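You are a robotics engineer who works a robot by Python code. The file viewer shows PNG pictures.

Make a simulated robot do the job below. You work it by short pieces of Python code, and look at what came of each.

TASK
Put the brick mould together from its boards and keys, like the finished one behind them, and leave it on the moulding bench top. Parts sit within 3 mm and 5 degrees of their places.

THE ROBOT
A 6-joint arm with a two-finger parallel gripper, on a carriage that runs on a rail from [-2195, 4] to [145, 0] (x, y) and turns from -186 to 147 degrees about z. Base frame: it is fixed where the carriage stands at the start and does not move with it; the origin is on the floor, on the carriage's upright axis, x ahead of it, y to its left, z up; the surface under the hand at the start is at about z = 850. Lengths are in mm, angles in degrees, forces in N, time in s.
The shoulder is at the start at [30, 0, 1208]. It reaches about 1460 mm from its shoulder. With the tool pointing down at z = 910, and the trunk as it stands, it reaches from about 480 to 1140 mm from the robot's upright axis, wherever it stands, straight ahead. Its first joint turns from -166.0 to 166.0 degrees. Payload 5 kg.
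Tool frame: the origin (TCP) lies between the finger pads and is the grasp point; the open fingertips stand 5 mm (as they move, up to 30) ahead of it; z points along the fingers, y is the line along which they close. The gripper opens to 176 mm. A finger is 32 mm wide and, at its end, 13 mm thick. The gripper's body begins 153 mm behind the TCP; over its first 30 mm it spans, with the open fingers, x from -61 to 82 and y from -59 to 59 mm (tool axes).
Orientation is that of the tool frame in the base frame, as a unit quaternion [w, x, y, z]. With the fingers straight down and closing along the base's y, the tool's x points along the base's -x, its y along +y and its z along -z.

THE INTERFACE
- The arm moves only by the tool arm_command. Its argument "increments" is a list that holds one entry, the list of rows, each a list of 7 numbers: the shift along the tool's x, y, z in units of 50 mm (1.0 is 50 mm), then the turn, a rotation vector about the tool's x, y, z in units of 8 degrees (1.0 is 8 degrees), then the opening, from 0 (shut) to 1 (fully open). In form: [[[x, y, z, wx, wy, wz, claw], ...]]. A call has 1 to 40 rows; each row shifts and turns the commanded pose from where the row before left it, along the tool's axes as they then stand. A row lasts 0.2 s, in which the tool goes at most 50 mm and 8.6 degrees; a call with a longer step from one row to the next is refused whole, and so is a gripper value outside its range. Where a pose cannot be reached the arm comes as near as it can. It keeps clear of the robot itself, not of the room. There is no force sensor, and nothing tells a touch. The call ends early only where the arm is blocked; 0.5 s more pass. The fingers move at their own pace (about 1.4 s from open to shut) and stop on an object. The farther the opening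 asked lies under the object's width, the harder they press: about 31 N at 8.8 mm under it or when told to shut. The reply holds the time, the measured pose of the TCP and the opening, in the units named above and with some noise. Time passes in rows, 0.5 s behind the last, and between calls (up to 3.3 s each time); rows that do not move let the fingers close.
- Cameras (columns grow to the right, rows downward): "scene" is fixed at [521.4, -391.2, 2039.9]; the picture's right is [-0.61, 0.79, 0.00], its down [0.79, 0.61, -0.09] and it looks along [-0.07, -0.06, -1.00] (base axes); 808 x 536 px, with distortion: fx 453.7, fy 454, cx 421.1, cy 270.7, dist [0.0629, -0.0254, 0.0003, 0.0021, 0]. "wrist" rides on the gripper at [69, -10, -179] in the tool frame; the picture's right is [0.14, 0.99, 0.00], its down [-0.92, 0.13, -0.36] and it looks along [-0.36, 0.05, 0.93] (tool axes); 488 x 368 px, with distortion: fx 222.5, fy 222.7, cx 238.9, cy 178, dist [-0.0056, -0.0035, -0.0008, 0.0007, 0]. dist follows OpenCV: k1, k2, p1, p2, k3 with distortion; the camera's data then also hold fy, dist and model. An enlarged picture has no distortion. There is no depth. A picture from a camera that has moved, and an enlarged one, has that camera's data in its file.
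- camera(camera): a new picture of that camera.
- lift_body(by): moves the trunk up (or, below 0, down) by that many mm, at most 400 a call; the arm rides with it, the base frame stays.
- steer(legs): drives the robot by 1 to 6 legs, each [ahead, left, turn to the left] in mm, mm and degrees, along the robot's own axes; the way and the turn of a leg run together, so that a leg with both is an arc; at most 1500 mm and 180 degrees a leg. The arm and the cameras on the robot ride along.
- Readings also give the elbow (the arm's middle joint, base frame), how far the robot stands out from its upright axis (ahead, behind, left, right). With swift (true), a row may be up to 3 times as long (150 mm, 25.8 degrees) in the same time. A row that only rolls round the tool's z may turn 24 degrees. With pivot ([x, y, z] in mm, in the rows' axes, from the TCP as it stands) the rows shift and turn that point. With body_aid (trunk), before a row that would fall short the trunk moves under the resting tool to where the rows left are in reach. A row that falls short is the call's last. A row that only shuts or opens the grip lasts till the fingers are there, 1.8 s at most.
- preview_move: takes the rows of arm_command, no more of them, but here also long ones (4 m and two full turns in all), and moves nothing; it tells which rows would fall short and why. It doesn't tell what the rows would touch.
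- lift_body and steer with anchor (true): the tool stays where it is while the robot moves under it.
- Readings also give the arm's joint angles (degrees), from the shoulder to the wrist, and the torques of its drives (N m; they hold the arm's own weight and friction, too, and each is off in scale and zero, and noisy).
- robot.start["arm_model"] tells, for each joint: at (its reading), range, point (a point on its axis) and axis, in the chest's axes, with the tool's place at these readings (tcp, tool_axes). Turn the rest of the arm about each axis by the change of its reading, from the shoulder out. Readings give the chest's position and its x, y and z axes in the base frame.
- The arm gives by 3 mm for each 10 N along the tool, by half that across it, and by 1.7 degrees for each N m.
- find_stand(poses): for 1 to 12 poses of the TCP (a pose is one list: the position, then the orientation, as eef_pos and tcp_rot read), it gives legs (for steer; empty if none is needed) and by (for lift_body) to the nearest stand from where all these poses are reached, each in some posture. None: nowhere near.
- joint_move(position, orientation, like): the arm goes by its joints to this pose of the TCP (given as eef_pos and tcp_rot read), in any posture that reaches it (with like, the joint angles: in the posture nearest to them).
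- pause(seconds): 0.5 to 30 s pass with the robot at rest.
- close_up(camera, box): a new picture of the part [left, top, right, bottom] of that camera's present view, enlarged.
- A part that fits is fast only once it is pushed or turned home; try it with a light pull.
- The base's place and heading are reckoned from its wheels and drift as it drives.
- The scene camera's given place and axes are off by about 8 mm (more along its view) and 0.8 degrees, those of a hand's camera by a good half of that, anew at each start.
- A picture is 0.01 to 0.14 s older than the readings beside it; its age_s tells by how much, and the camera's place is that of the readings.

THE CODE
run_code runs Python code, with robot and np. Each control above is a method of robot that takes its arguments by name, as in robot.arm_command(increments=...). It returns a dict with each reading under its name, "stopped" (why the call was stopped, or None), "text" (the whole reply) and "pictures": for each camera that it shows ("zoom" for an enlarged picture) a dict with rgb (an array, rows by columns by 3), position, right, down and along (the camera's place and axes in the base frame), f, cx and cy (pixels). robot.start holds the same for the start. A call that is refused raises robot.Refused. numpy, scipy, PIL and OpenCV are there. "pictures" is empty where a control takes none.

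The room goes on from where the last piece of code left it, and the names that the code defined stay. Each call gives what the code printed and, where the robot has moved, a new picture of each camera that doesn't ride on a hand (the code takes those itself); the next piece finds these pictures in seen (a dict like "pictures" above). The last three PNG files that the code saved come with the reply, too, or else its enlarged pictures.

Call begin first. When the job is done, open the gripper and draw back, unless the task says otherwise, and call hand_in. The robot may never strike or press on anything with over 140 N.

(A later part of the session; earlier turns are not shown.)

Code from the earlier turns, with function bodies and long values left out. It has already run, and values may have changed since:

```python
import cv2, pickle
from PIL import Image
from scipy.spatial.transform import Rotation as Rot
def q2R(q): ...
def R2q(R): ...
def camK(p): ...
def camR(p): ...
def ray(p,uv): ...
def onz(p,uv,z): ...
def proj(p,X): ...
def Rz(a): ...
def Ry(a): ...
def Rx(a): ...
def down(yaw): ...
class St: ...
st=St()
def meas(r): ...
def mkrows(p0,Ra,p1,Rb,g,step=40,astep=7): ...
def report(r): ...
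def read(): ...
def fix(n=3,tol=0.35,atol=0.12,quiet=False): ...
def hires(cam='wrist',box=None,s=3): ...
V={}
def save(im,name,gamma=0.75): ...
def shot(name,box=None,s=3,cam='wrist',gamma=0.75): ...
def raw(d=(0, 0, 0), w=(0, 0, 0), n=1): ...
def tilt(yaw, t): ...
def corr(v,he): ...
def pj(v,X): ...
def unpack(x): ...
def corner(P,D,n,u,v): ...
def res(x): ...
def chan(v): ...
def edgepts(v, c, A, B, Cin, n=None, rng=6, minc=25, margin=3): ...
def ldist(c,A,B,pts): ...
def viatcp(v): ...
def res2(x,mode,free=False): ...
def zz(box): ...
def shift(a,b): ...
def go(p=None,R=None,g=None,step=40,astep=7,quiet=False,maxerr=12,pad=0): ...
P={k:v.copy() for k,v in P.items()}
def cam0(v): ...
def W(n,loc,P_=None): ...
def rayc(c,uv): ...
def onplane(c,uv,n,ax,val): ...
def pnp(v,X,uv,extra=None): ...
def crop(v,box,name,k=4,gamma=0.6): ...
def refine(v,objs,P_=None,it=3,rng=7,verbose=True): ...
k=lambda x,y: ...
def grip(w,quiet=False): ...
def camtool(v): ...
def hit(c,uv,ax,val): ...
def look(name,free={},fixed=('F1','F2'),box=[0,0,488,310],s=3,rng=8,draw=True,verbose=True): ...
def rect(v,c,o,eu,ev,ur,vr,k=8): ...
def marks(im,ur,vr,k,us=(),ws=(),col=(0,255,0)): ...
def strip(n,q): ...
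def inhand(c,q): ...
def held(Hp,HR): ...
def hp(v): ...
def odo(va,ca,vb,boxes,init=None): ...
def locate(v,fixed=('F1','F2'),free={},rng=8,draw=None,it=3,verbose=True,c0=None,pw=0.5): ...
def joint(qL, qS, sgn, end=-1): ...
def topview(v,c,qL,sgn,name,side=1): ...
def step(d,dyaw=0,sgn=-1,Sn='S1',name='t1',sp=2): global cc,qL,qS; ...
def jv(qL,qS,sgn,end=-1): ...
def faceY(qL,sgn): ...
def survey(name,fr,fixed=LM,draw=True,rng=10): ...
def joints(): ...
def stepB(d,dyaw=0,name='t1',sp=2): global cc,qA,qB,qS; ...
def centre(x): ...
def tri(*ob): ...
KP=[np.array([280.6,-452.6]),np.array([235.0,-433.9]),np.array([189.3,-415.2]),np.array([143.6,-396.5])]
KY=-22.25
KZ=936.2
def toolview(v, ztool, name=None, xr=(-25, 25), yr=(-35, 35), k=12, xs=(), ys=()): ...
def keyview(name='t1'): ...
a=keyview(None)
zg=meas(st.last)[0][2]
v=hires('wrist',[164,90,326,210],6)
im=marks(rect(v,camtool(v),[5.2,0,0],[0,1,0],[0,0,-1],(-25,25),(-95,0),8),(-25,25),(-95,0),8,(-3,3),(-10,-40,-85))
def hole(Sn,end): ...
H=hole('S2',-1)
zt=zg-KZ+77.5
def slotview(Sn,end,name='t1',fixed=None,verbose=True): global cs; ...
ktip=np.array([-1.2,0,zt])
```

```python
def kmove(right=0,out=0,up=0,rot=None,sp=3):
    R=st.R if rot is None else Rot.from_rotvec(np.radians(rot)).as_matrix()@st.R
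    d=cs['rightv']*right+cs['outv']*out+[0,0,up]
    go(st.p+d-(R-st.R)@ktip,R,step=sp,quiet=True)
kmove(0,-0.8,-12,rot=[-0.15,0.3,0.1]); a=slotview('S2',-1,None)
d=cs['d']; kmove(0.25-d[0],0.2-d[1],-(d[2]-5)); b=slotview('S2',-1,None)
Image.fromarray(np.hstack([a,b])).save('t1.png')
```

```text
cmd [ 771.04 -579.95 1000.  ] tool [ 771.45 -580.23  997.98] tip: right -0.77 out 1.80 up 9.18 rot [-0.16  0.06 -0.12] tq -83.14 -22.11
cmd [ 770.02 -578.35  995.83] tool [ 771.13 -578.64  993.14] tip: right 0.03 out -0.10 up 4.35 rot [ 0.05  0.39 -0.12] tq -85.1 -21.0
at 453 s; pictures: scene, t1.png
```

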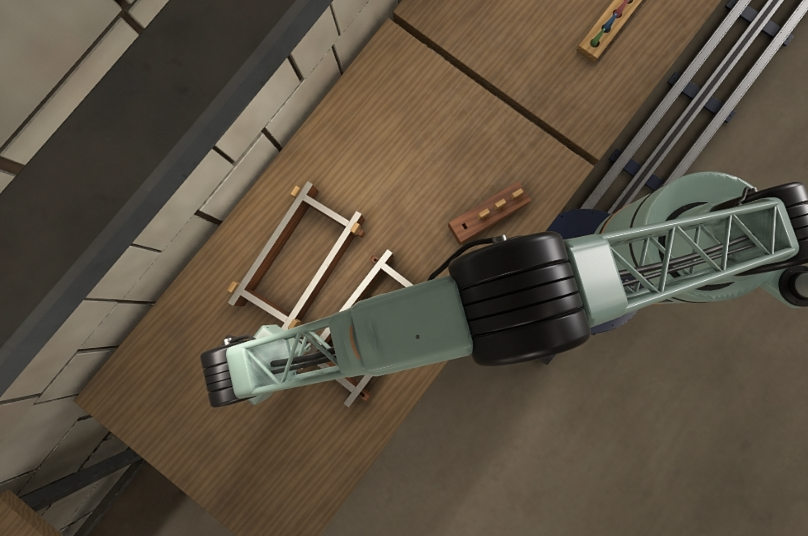

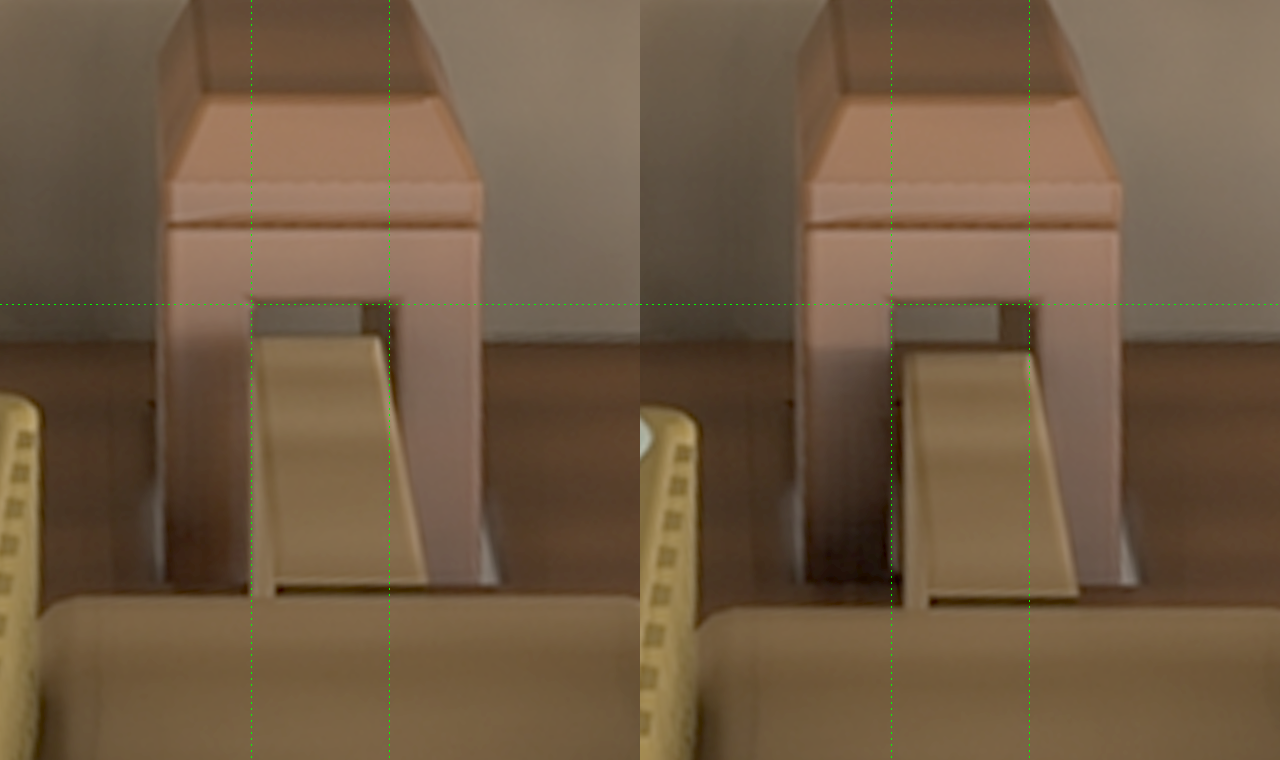

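```python
def insert(Sn,end,steps,tr=0.25,to=0.15,gain=0.5):
    ims=[]
    for s_ in steps:
        d=cs['d']; z0=d[2]; kmove(gain*(tr-d[0]),gain*(to-d[1]),-s_); ims.append(slotview(Sn,end,None))
        if st.p[2]<cs['toolp'][2]-3: print('not following'); break
    Image.fromarray(np.hstack([cv2.resize(i,None,fx=0.6,fy=0.6) for i in ims[-4:]])).save('t1.png')
insert('S2',-1,[3.5,3.5,4,5])
```

```text
cmd [ 769.91 -578.47  992.33] tool [ 770.11 -578.96  990.72] tip: right 1.05 out 0.11 up 1.92 rot [ 0.12  0.38 -0.11] tq -83.85 -20.98
cmd [ 770.31 -578.49  988.83] tool [ 770.57 -578.41  986.88] tip: right 0.68 out -0.26 up -1.92 rot [ 0.    0.45 -0.03] tq -82.93 -20.97
cmd [ 770.53 -578.69  984.83] tool [ 770.43 -578.24  983.28] tip: right 0.69 out -0.17 up -5.53 rot [-0.17  0.36 -0.11] tq -83.0 -22.23
cmd [ 770.75 -578.85  979.83] tool [ 770.53 -578.46  978.67] tip: right 0.67 out -0.24 up -10.13 rot [ 0.02  0.42 -0.09] tq -83.85 -20.69
at 458 s; pictures: scene, t1.png
```

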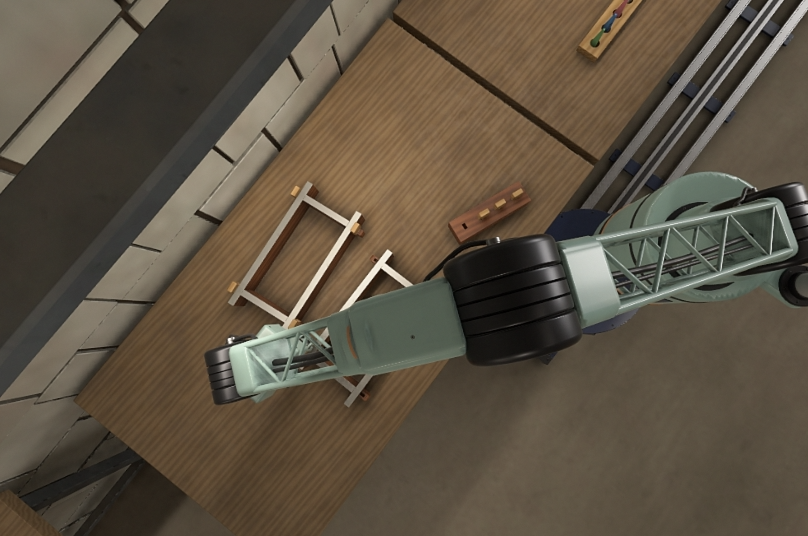

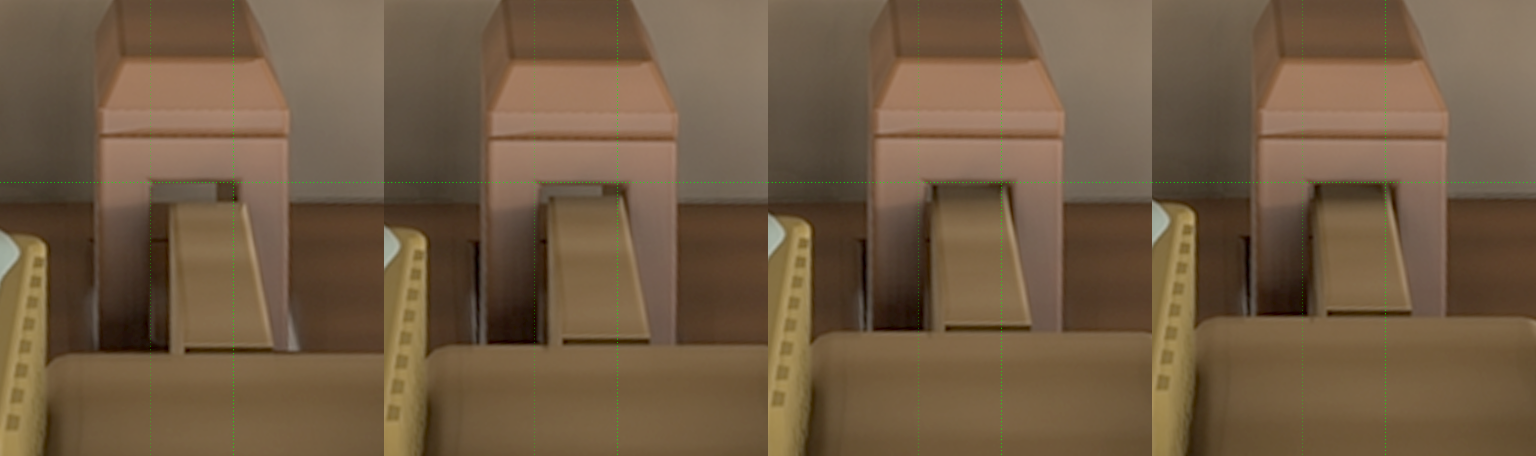

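```python
insert('S2',-1,[7,7,6,5],tr=0.5,to=0.0,gain=0.4); save(V['cur'],'cur')
```

```text
cmd [ 770.82 -578.95  972.83] tool [ 770.5  -579.01  971.53] tip: right 0.75 out 0.19 up -17.27 rot [ 0.11  0.45 -0.09] tq -84.0 -20.72
cmd [ 770.92 -578.88  965.83] tool [ 770.83 -579.24  964.45] tip: right 0.44 out 0.44 up -24.35 rot [ 0.09  0.46 -0.07] tq -83.53 -20.62
cmd [ 770.89 -578.7   959.83] tool [ 770.66 -579.14  957.22] tip: right 0.55 out 0.33 up -31.58 rot [ 0.1   0.42 -0.09] tq -85.0 -20.57
cmd [ 770.91 -578.57  954.83] tool [ 771.05 -578.9   953.27] tip: right 0.16 out 0.07 up -35.53 rot [ 0.11  0.42 -0.1 ] tq -84.28 -20.6
at 463 s; pictures: scene, t1.png, cur.png
```

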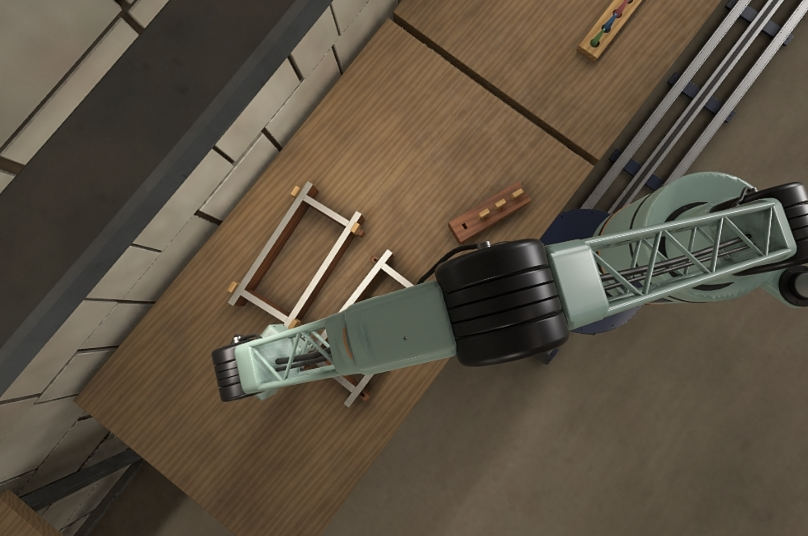

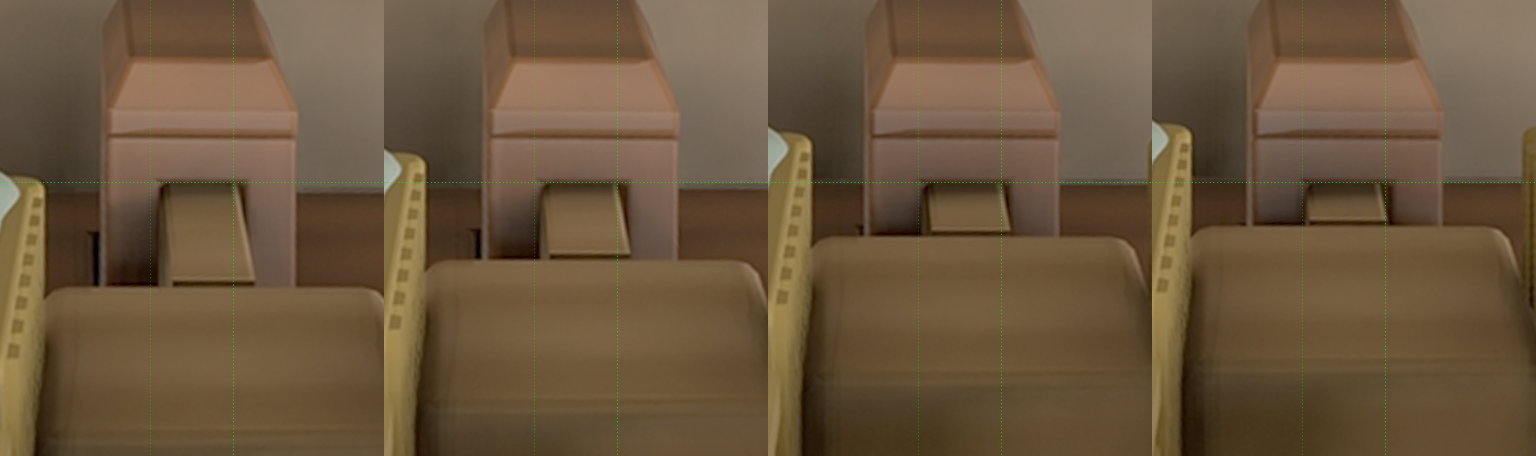

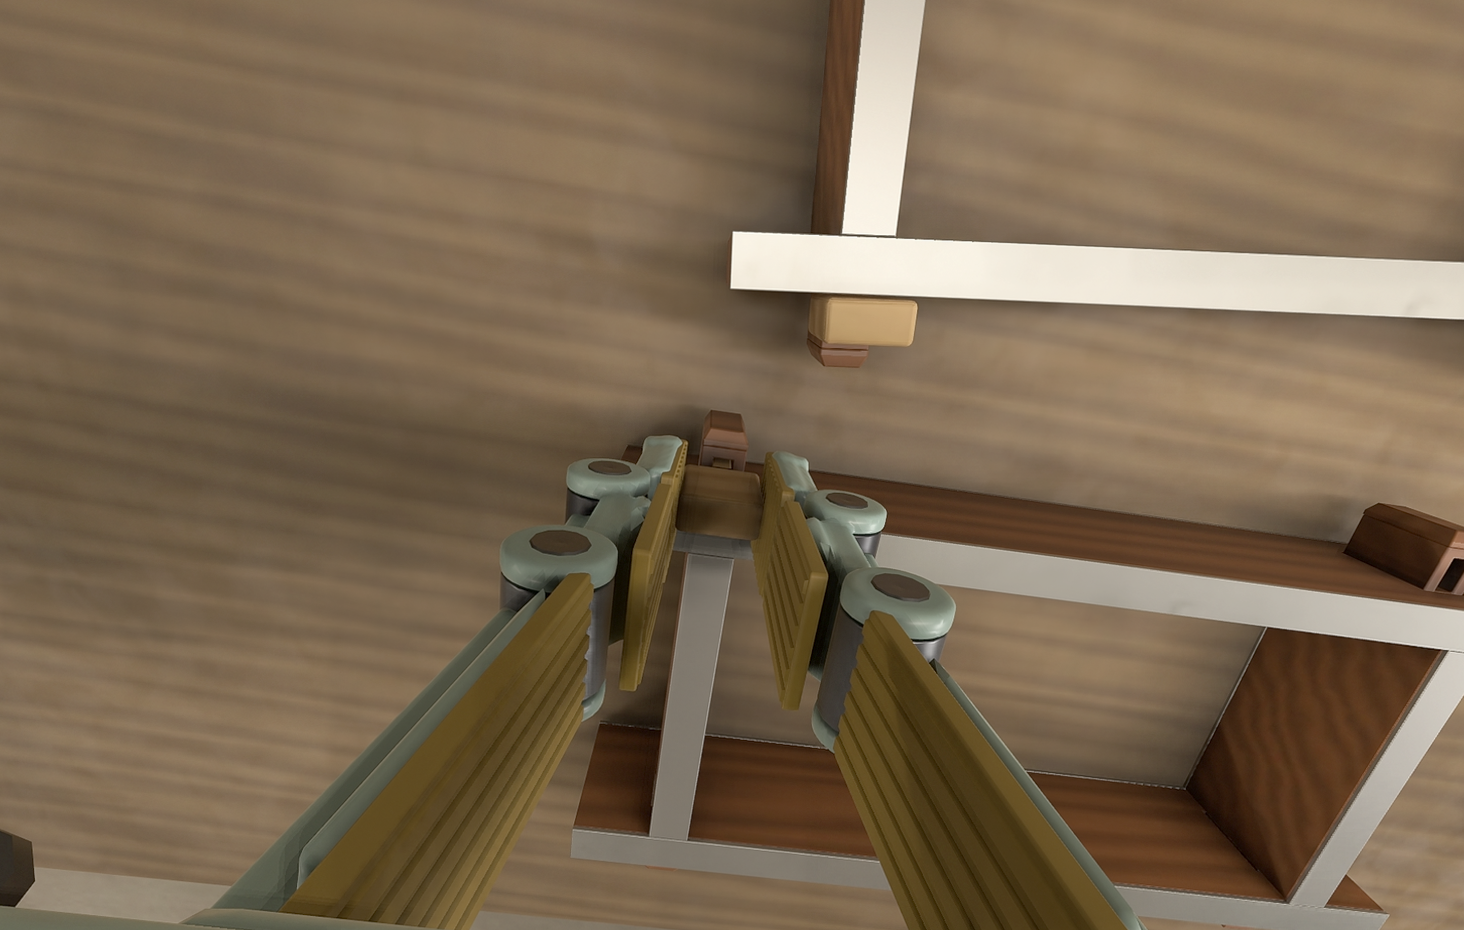

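```python
grip(37); a=slotview('S2',-1,None)
go(st.p+[0,0,40],step=8); b=slotview('S2',-1,None); Image.fromarray(np.hstack([a,b])).save('t1.png'); save(V['cur'],'cur')
```

```text
t 464.2 p [ 769.7 -578.9  954.9] err [-1.21 -0.33  0.07] rot err [ 0.23  0.1  -0.13] grip 36.7 stopped None
cmd [ 770.91 -578.57  954.83] tool [ 771.01 -578.97  953.27] tip: right 0.19 out 0.14 up -35.53 rot [ 0.12  0.41 -0.11] tq -84.43 -20.79
t 466.2 p [ 772.2 -578.   993.4] err [ 1.29  0.57 -1.43] rot err [ 0.23  0.1  -0.13] grip 36.7 stopped None
cmd [ 770.91 -578.57  994.83] tool [ 770.57 -578.61  992.68] tip: right 0.64 out -0.18 up 3.88 rot [ 0.08  0.42 -0.11] tq -84.19 -22.22
at 467 s; pictures: scene, t1.png, cur.png
```

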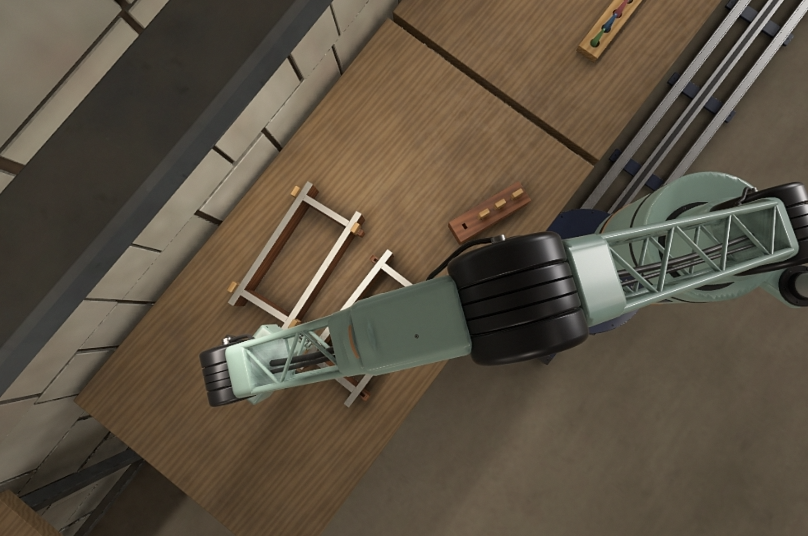

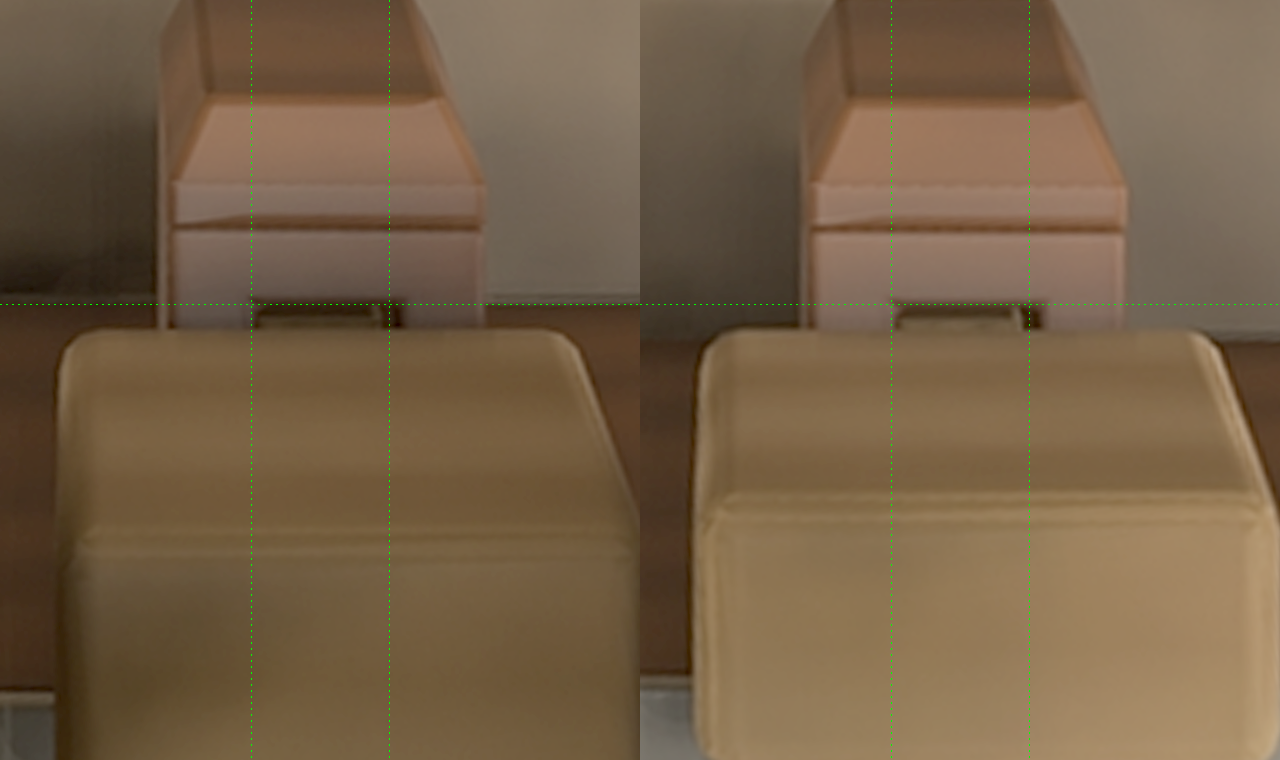

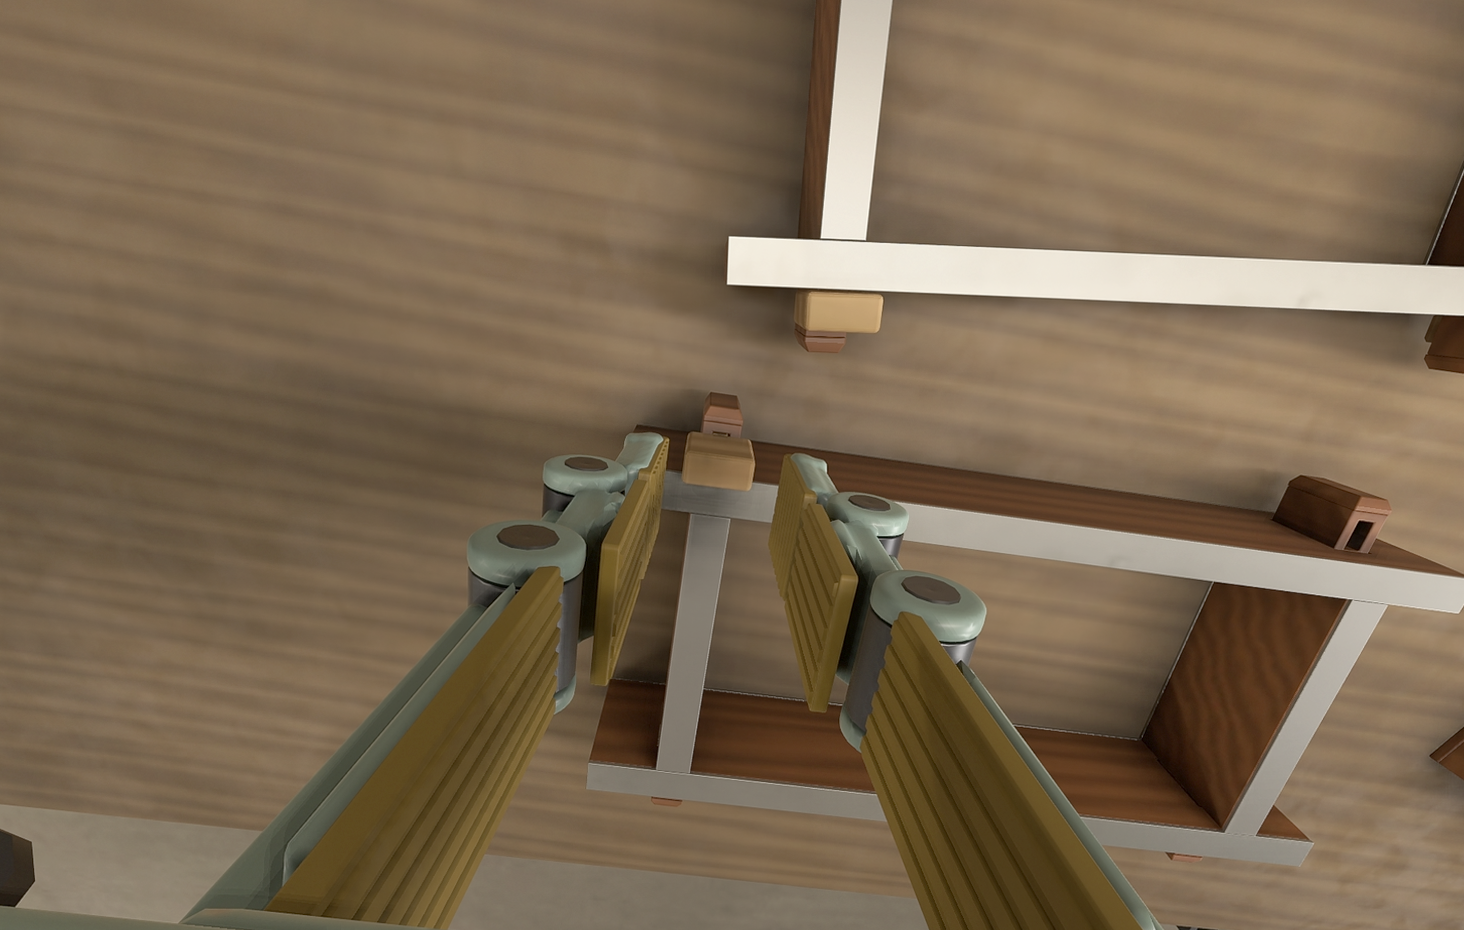

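```python
go(st.p+[0,0,50],step=20); go([560,-480,1050],down(0)); go([330,-450,1050],down(-90)); go([*KP[1],1030],down(KY-90),step=20); go([*KP[1],972],step=10)
print(st.last['joint angles']); _=keyview()
```

```text
t 467.7 p [ 771.7 -576.4 1042.5] err [ 0.79  2.17 -2.33] rot err [ 0.23 -0.06 -0.21] grip 36.7 stopped None
t 470.8 p [ 559.6 -478.2 1051.1] err [-0.4  1.8  1.1] rot err [-0.11 -0.46 -0.23] grip 36.7 stopped None
t 473.8 p [ 329.3 -447.2 1049.6] err [-0.7  2.8 -0.4] rot err [ 0.   -0.32 -0.32] grip 36.7 stopped None
t 475.3 p [ 234.8 -430.1 1030. ] err [-0.2  3.8  0. ] rot err [ 0.19 -0.29 -0.18] grip 36.7 stopped None
t 476.8 p [ 235.2 -431.   971.5] err [ 0.2  2.9 -0.5] rot err [ 0.    0.   -0.02] grip 36.7 stopped None
[64.5, 28.4, 0.0, 141.1, 0.2, 10.7, 47.5]
t 477.3 p [ 235.  -431.   971.9] err [ 0.   2.9 -0.1] rot err [-0.1  -0.06 -0.18] grip 36.7 stopped None
at 477 s; pictures: scene, t1.png
```

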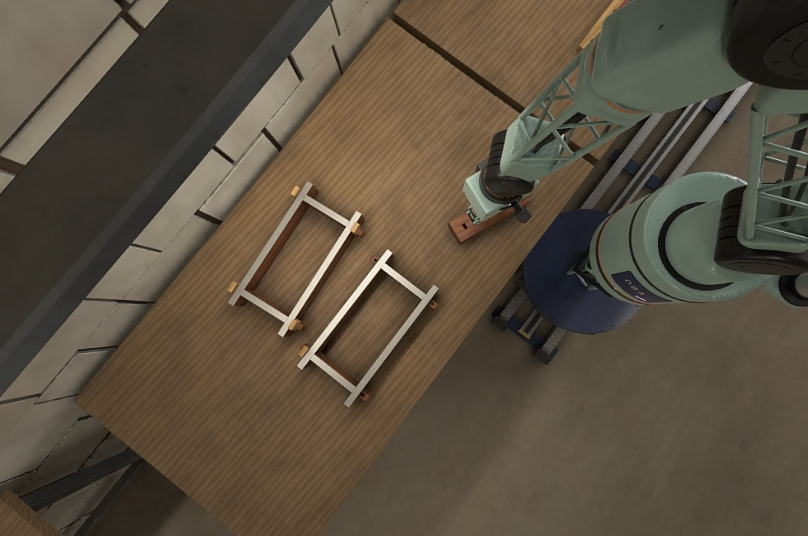

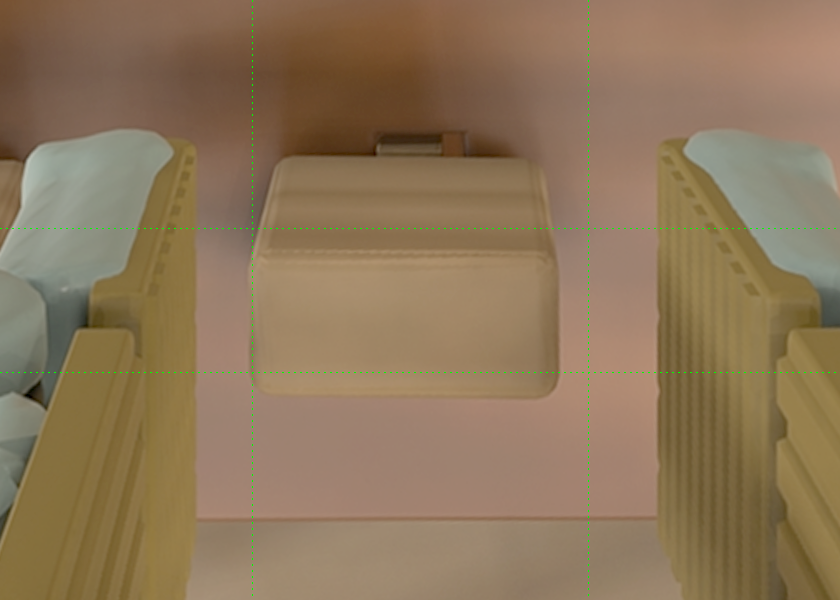

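```python
go(st.p+st.R@[-2.0,0.6,0]+[0,0,-14],step=6); go([st.p[0],st.p[1],945],step=4)
a=keyview(None); grip(12); b=keyview(None); zg=meas(st.last)[0][2]; Image.fromarray(np.hstack([a,b])).save('t1.png')
```

```text
t 478.4 p [ 235.2 -433.2  956.3] err [ 0.4   2.78 -1.7 ] rot err [ 0.    0.   -0.02] grip 36.7 stopped None
t 479.3 p [ 234.9 -434.1  950.8] err [0.1  1.88 5.8 ] rot err [ 0.28  0.6  -0.08] grip 36.7 stopped None
t 479.8 p [ 235.9 -433.3  944.9] err [ 1.1   2.68 -0.1 ] rot err [0.13 0.22 0.08] grip 36.7 stopped None
t 481.1 p [ 235.9 -433.2  945. ] err [1.1  2.78 0.  ] rot err [0.03 0.16 0.08] grip 25.9 stopped None
t 481.6 p [ 235.9 -433.2  945. ] err [1.1  2.78 0.  ] rot err [0.03 0.16 0.08] grip 25.9 stopped None
at 482 s; pictures: scene, t1.png
```

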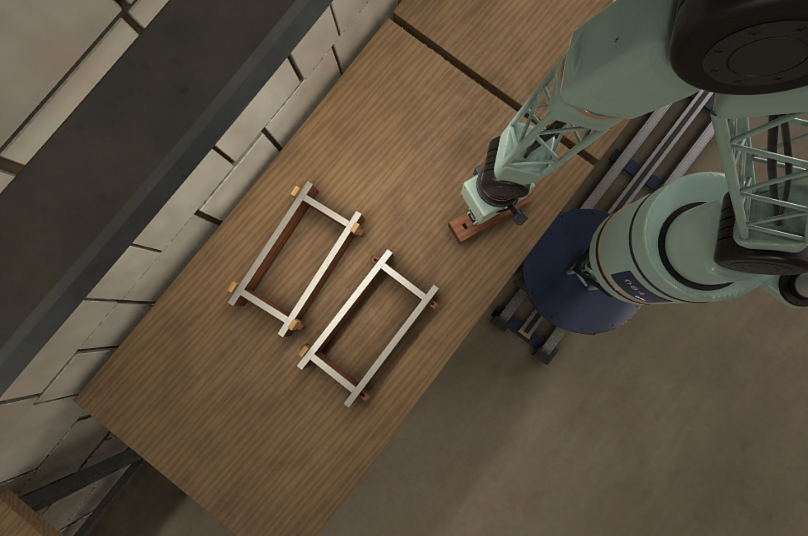

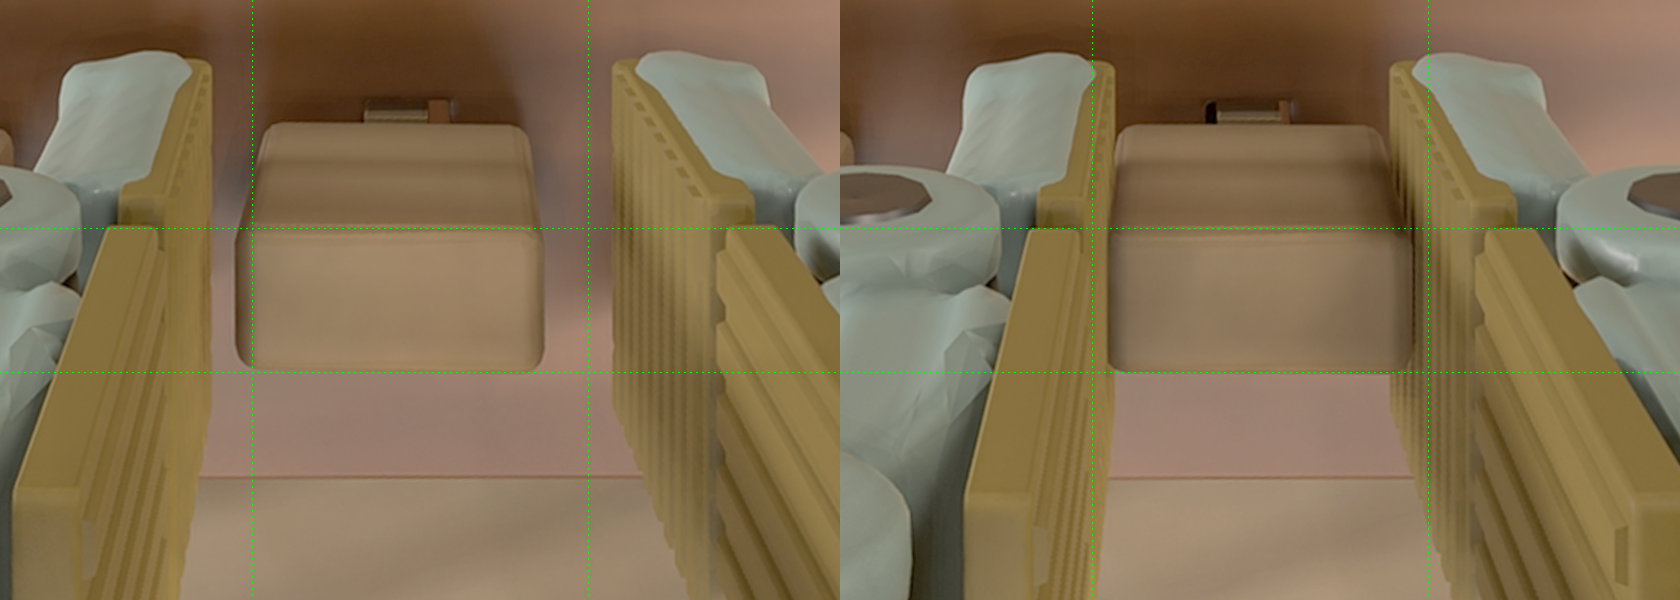

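```python
go(st.p+[0,0,10],step=2.5); go(st.p+[0,0,45],step=6); go(st.p+[0,0,45],step=15); read()
def tipview(name='c1'):
    v=hires('wrist',[204,120,285,181],6); zs=zg-KZ+74.5
    a=marks(rect(v,camtool(v),[0,0,zs],[0,1,0],[1,0,0],(-12,12),(-14,14),24),(-12,12),(-14,14),24,(-3,3),(6.25,))
    b=marks(rect(v,camtool(v),[0,0,zg-KZ],[0,1,0],[1,0,0],(-16,16),(-10,18),24),(-16,16),(-10,18),24,(-13,13),(6,-6))
    Image.fromarray(np.hstack([a,b])).save(name+'.png')
tipview()
H=hole('S2',1); zt=zg-KZ+77.5; ktip=np.array([0,0,zt]); st.p=st.p+[0,1.5,0]
go([400,-420,1045],down(-90.05),step=25); go([H[0],H[1]+2.5,1045],step=25); go([H[0],H[1]+2.5,929+zt],step=8)
_=slotview('S2',1)
```

```text
t 482.7 p [ 234.2 -434.9  953.2] err [-0.6   1.08 -1.8 ] rot err [0.03 0.16 0.08] grip 25.9 stopped None
t 484.7 p [ 236.8 -432.6  997.9] err [ 2.    3.38 -2.1 ] rot err [0.13 0.22 0.08] grip 25.9 stopped None
t 485.8 p [ 236.1 -433.2 1045. ] err [1.3  2.78 0.  ] rot err [0.03 0.16 0.08] grip 25.9 stopped None
t 488.2 p [ 400.6 -418.2 1044.2] err [ 0.6  1.8 -0.8] rot err [0.32 0.16 0.05] grip 25.9 stopped None
t 491.7 p [ 770.2 -398.6 1044. ] err [-0.47  1.37 -1.  ] rot err [ 0.32 -0.   -0.11] grip 25.9 stopped None
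t 493.0 p [ 772.  -400.  1015.4] err [ 1.33 -0.03  0.1 ] rot err [ 0.08 -0.24 -0.11] grip 25.9 stopped None
cmd [ 770.67 -399.97 1015.3 ] tool [ 770.67 -399.36 1014.57] tip: right 0.19 out 3.25 up 23.37 rot [ 0.1  -0.12 -0.12] tq -74.57 -20.99
at 493 s; pictures: scene, c1.png, t1.png
```

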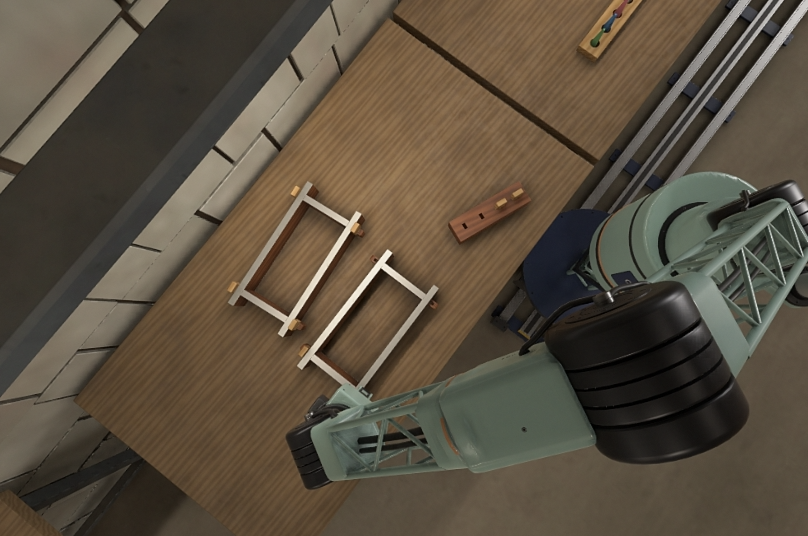

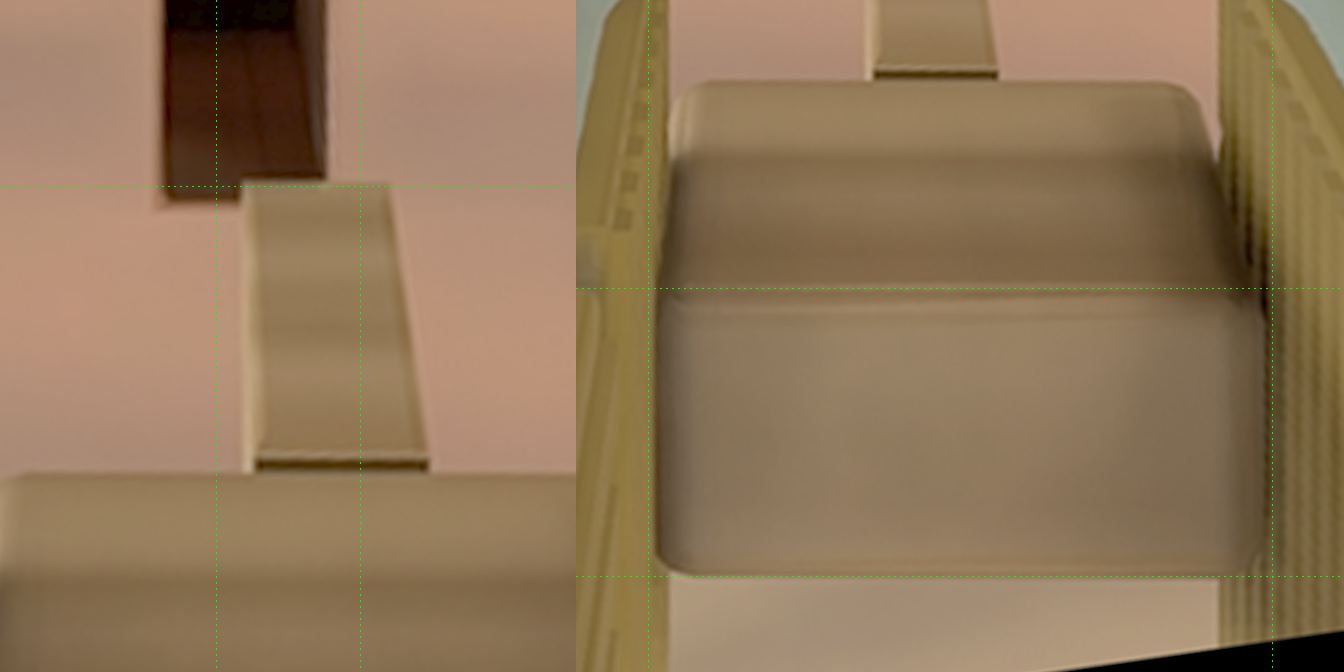

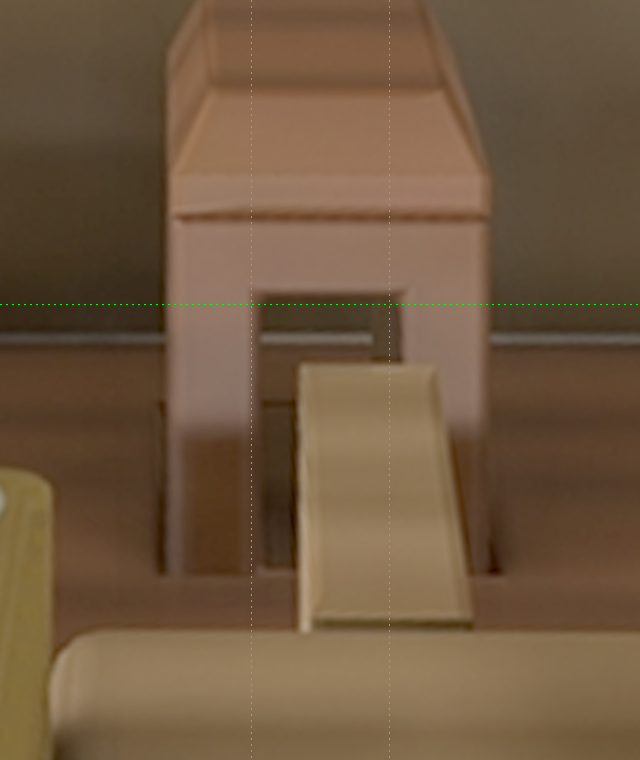

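```python
ktip=np.array([0.2,1.2,zt]); tr,to=0.5,0.55
kmove(-0.9,-1.2,-12,rot=[-0.3,1.0,0.1]); a=slotview('S2',1,None)
d=cs['d']; kmove(tr-d[0],to+0.1-d[1],-(d[2]-5.5)); b=slotview('S2',1,None)
Image.fromarray(np.hstack([a,b])).save('t1.png')
```

```text
cmd [ 771.27 -400.72 1003.31] tool [ 769.9  -399.91 1002.62] tip: right -1.14 out 2.56 up 11.41 rot [-0.13  1.04 -0.11] tq -75.32 -20.6
cmd [ 772.91 -402.63  997.4 ] tool [ 773.18 -400.76  996.59] tip: right 2.14 out 1.70 up 5.38 rot [-0.14  1.04 -0.11] tq -76.6 -19.21
at 497 s; pictures: scene, t1.png
```

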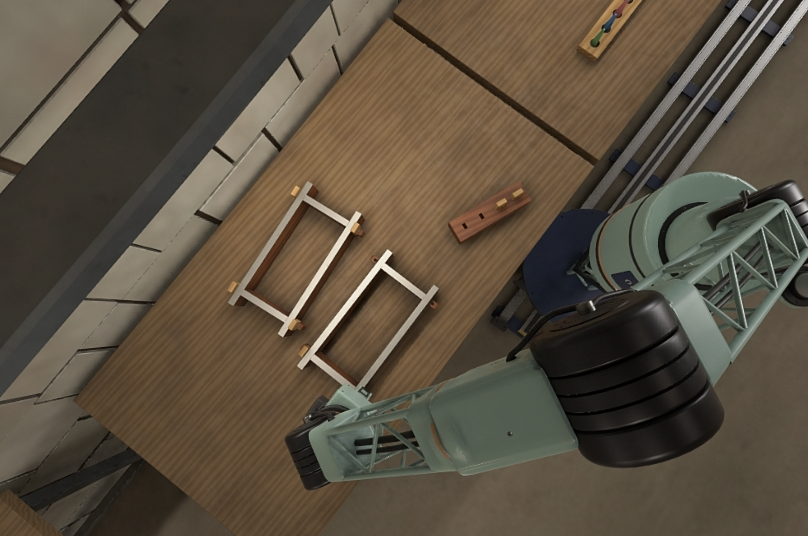

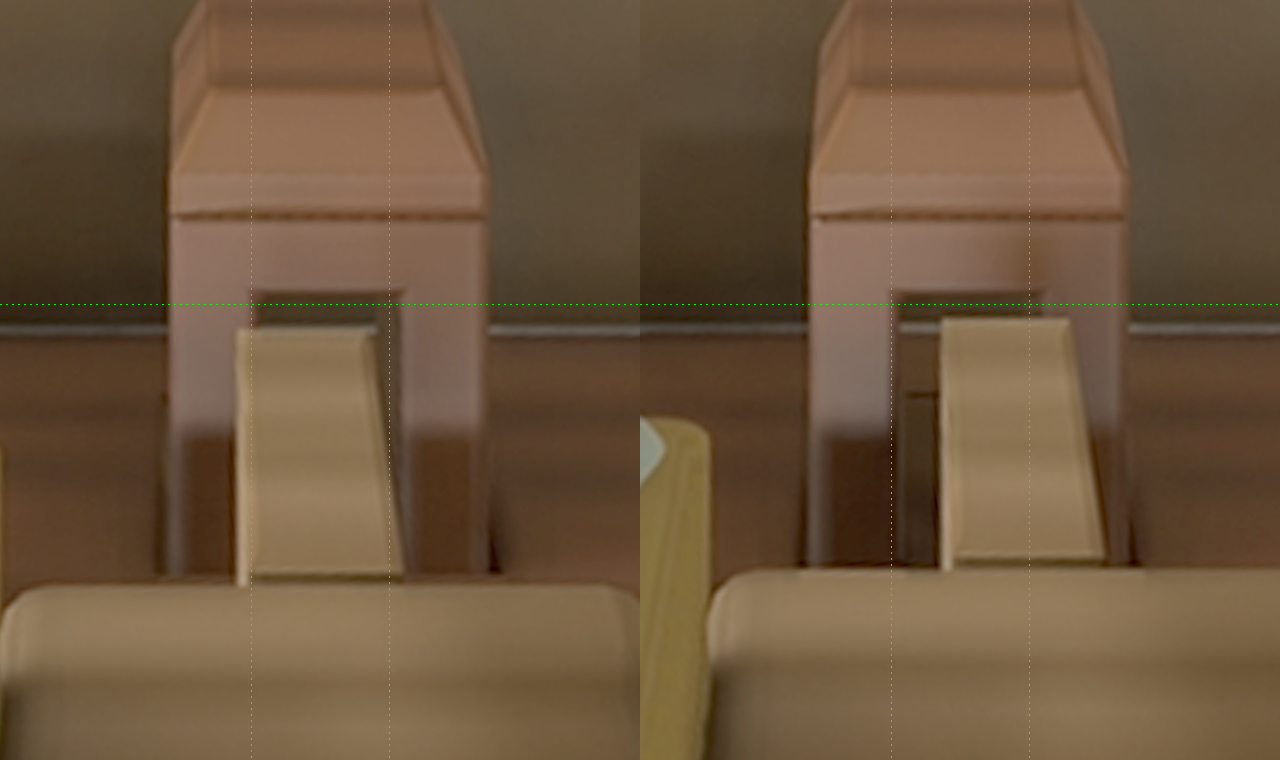

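```python
def settle(Sn,end,tr,to,h=2.2,tol=0.45,n=8):
    for i in range(n):
        d=cs['d']; e=np.array([tr-d[0],to-d[1]])
        if np.abs(e).max()<tol and d[2]<h+1.2: return True
        dz=-1.2 if d[2]>h+0.6 else 1.2
        kmove(*(0.55*e),dz); slotview(Sn,end)
    return False
print(settle('S2',1,tr,to))
```

```text
cmd [ 772.01 -403.26  996.2 ] tool [ 772.67 -402.38  995.2 ] tip: right 1.62 out 0.07 up 3.99 rot [-0.14  1.05 -0.11] tq -75.55 -20.57
cmd [ 771.39 -402.99  995.  ] tool [ 771.29 -402.22  994.2 ] tip: right 0.24 out 0.28 up 2.99 rot [-0.11  1.05 -0.12] tq -76.75 -20.1
True
at 499 s; pictures: scene, t1.png
```

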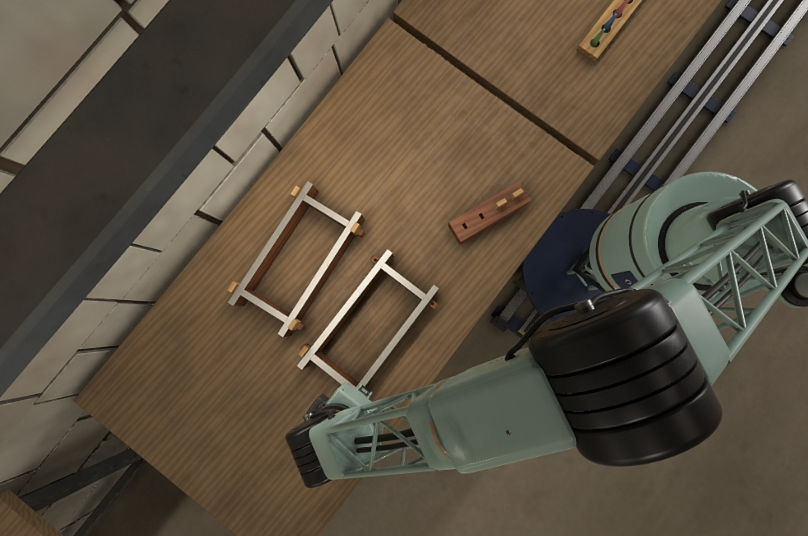

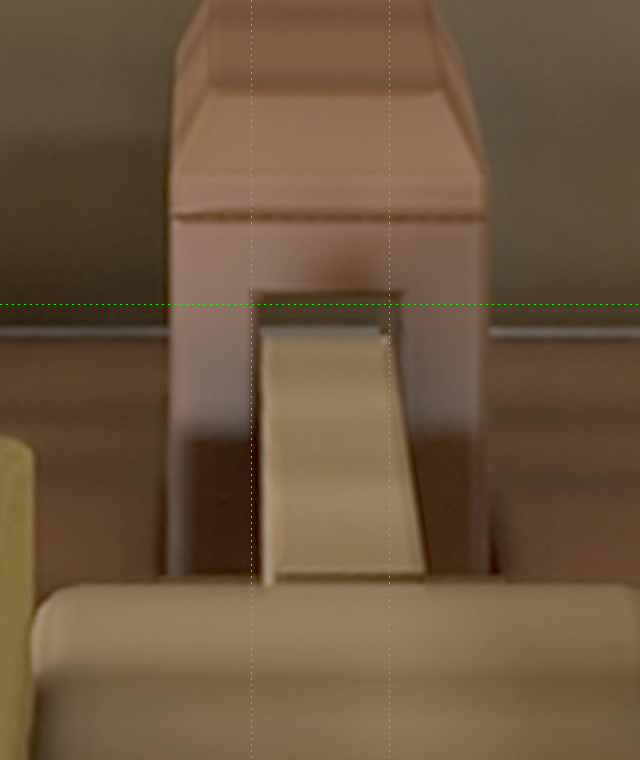

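```python
insert('S2',1,[3,3,4,5],tr,to,gain=0.4)
```

```text
cmd [ 771.49 -402.89  992.  ] tool [ 771.23 -402.1   991.78] tip: right 0.20 out 0.37 up 0.57 rot [-0.13  1.04 -0.11] tq -75.61 -19.97
cmd [ 771.61 -402.82  989.  ] tool [ 770.91 -403.37  988.42] tip: right 0.02 out -0.37 up -2.79 rot [ 0.22  0.94 -0.12] tq -75.32 -19.64
cmd [ 771.81 -402.45  985.  ] tool [ 771.17 -402.99  983.93] tip: right 0.05 out -0.55 up -7.28 rot [-0.15  1.1  -0.11] tq -76.41 -18.91
cmd [ 771.99 -402.01  980.  ] tool [ 771.71 -401.58  979.42] tip: right 0.63 out 0.67 up -11.79 rot [-0.28  1.07 -0.04] tq -76.73 -18.87
at 504 s; pictures: scene, t1.png
```

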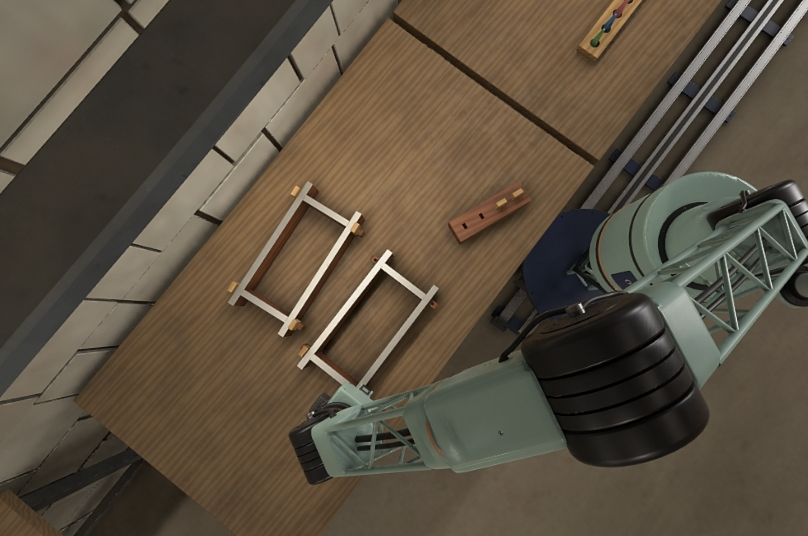

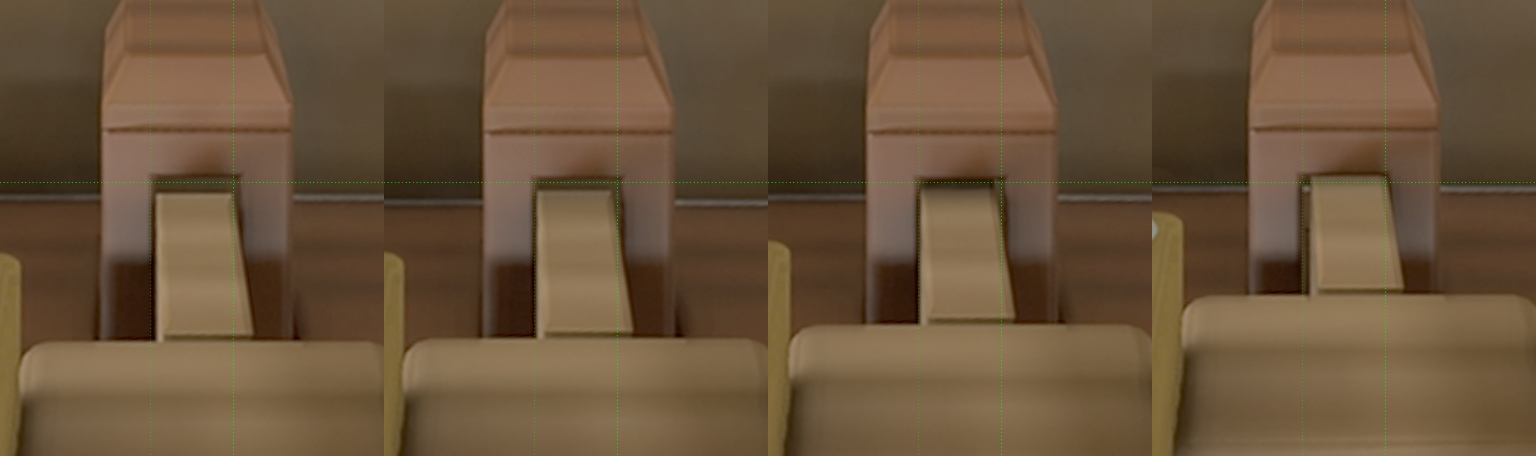

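```python
insert('S2',1,[7,7,6,5.5],0.35,0.35,gain=0.35)
grip(37); a=slotview('S2',1,None); go(st.p+[0,0,40],step=8); b=slotview('S2',1,None); Image.fromarray(np.hstack([a,b])).save('c1.png')
go(st.p+[0,0,70],step=20)
for k in (2,3):
    for yw in(KY+90,KY-90):
        print(k,yw,robot.find_stand(poses=[[*map(float,KP[k]),z]+[float(x) for x in R2q(down(yw))] for z in(943.,1045.)])['text'])
```

```text
cmd [ 771.89 -402.12  973.  ] tool [ 771.94 -401.97  972.89] tip: right 0.86 out 0.62 up -18.32 rot [-0.05  1.07 -0.1 ] tq -76.93 -18.69
cmd [ 771.71 -402.21  966.  ] tool [ 771.25 -401.76  965.36] tip: right 0.16 out 0.81 up -25.85 rot [-0.07  1.07 -0.11] tq -76.97 -19.25
cmd [ 771.78 -402.37  960.  ] tool [ 771.85 -401.37  959.34] tip: right 0.74 out 1.06 up -31.86 rot [-0.16  1.09 -0.07] tq -76.82 -19.78
cmd [ 771.64 -402.62  954.5 ] tool [ 771.81 -401.71  953.95] tip: right 0.84 out 0.95 up -37.26 rot [-0.01  1.   -0.05] tq -78.0 -18.31
t 510.3 p [ 772.9 -400.7  953. ] err [ 1.26  1.92 -1.5 ] rot err [ 0.22  0.05 -0.21] grip 36.7 stopped None
cmd [ 771.64 -402.62  954.5 ] tool [ 771.84 -401.77  952.82] tip: right 0.86 out 0.84 up -38.39 rot [-0.03  1.   -0.06] tq -76.17 -18.13
t 512.3 p [ 772.6 -402.5  992.9] err [ 0.96  0.12 -1.6 ] rot err [ 0.22  0.05 -0.21] grip 36.7 stopped None
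cmd [ 771.64 -402.62  994.5 ] tool [ 771.06 -403.34  993.53] tip: right -0.09 out -0.72 up 2.32 rot [-0.03  1.12 -0.17] tq -76.3 -19.5
t 514.1 p [ 774.  -399.4 1061.7] err [ 2.36  3.22 -2.8 ] rot err [ 0.22  0.05 -0.21] grip 36.7 stopped None
2 67.75 legs: []
by: 0.0
2 -112.25 legs: []
by: 0.0
3 67.75 legs: []
by: -100.0
3 -112.25 legs: []
by: -100.0
at 514 s; pictures: scene, t1.png, c1.png
```

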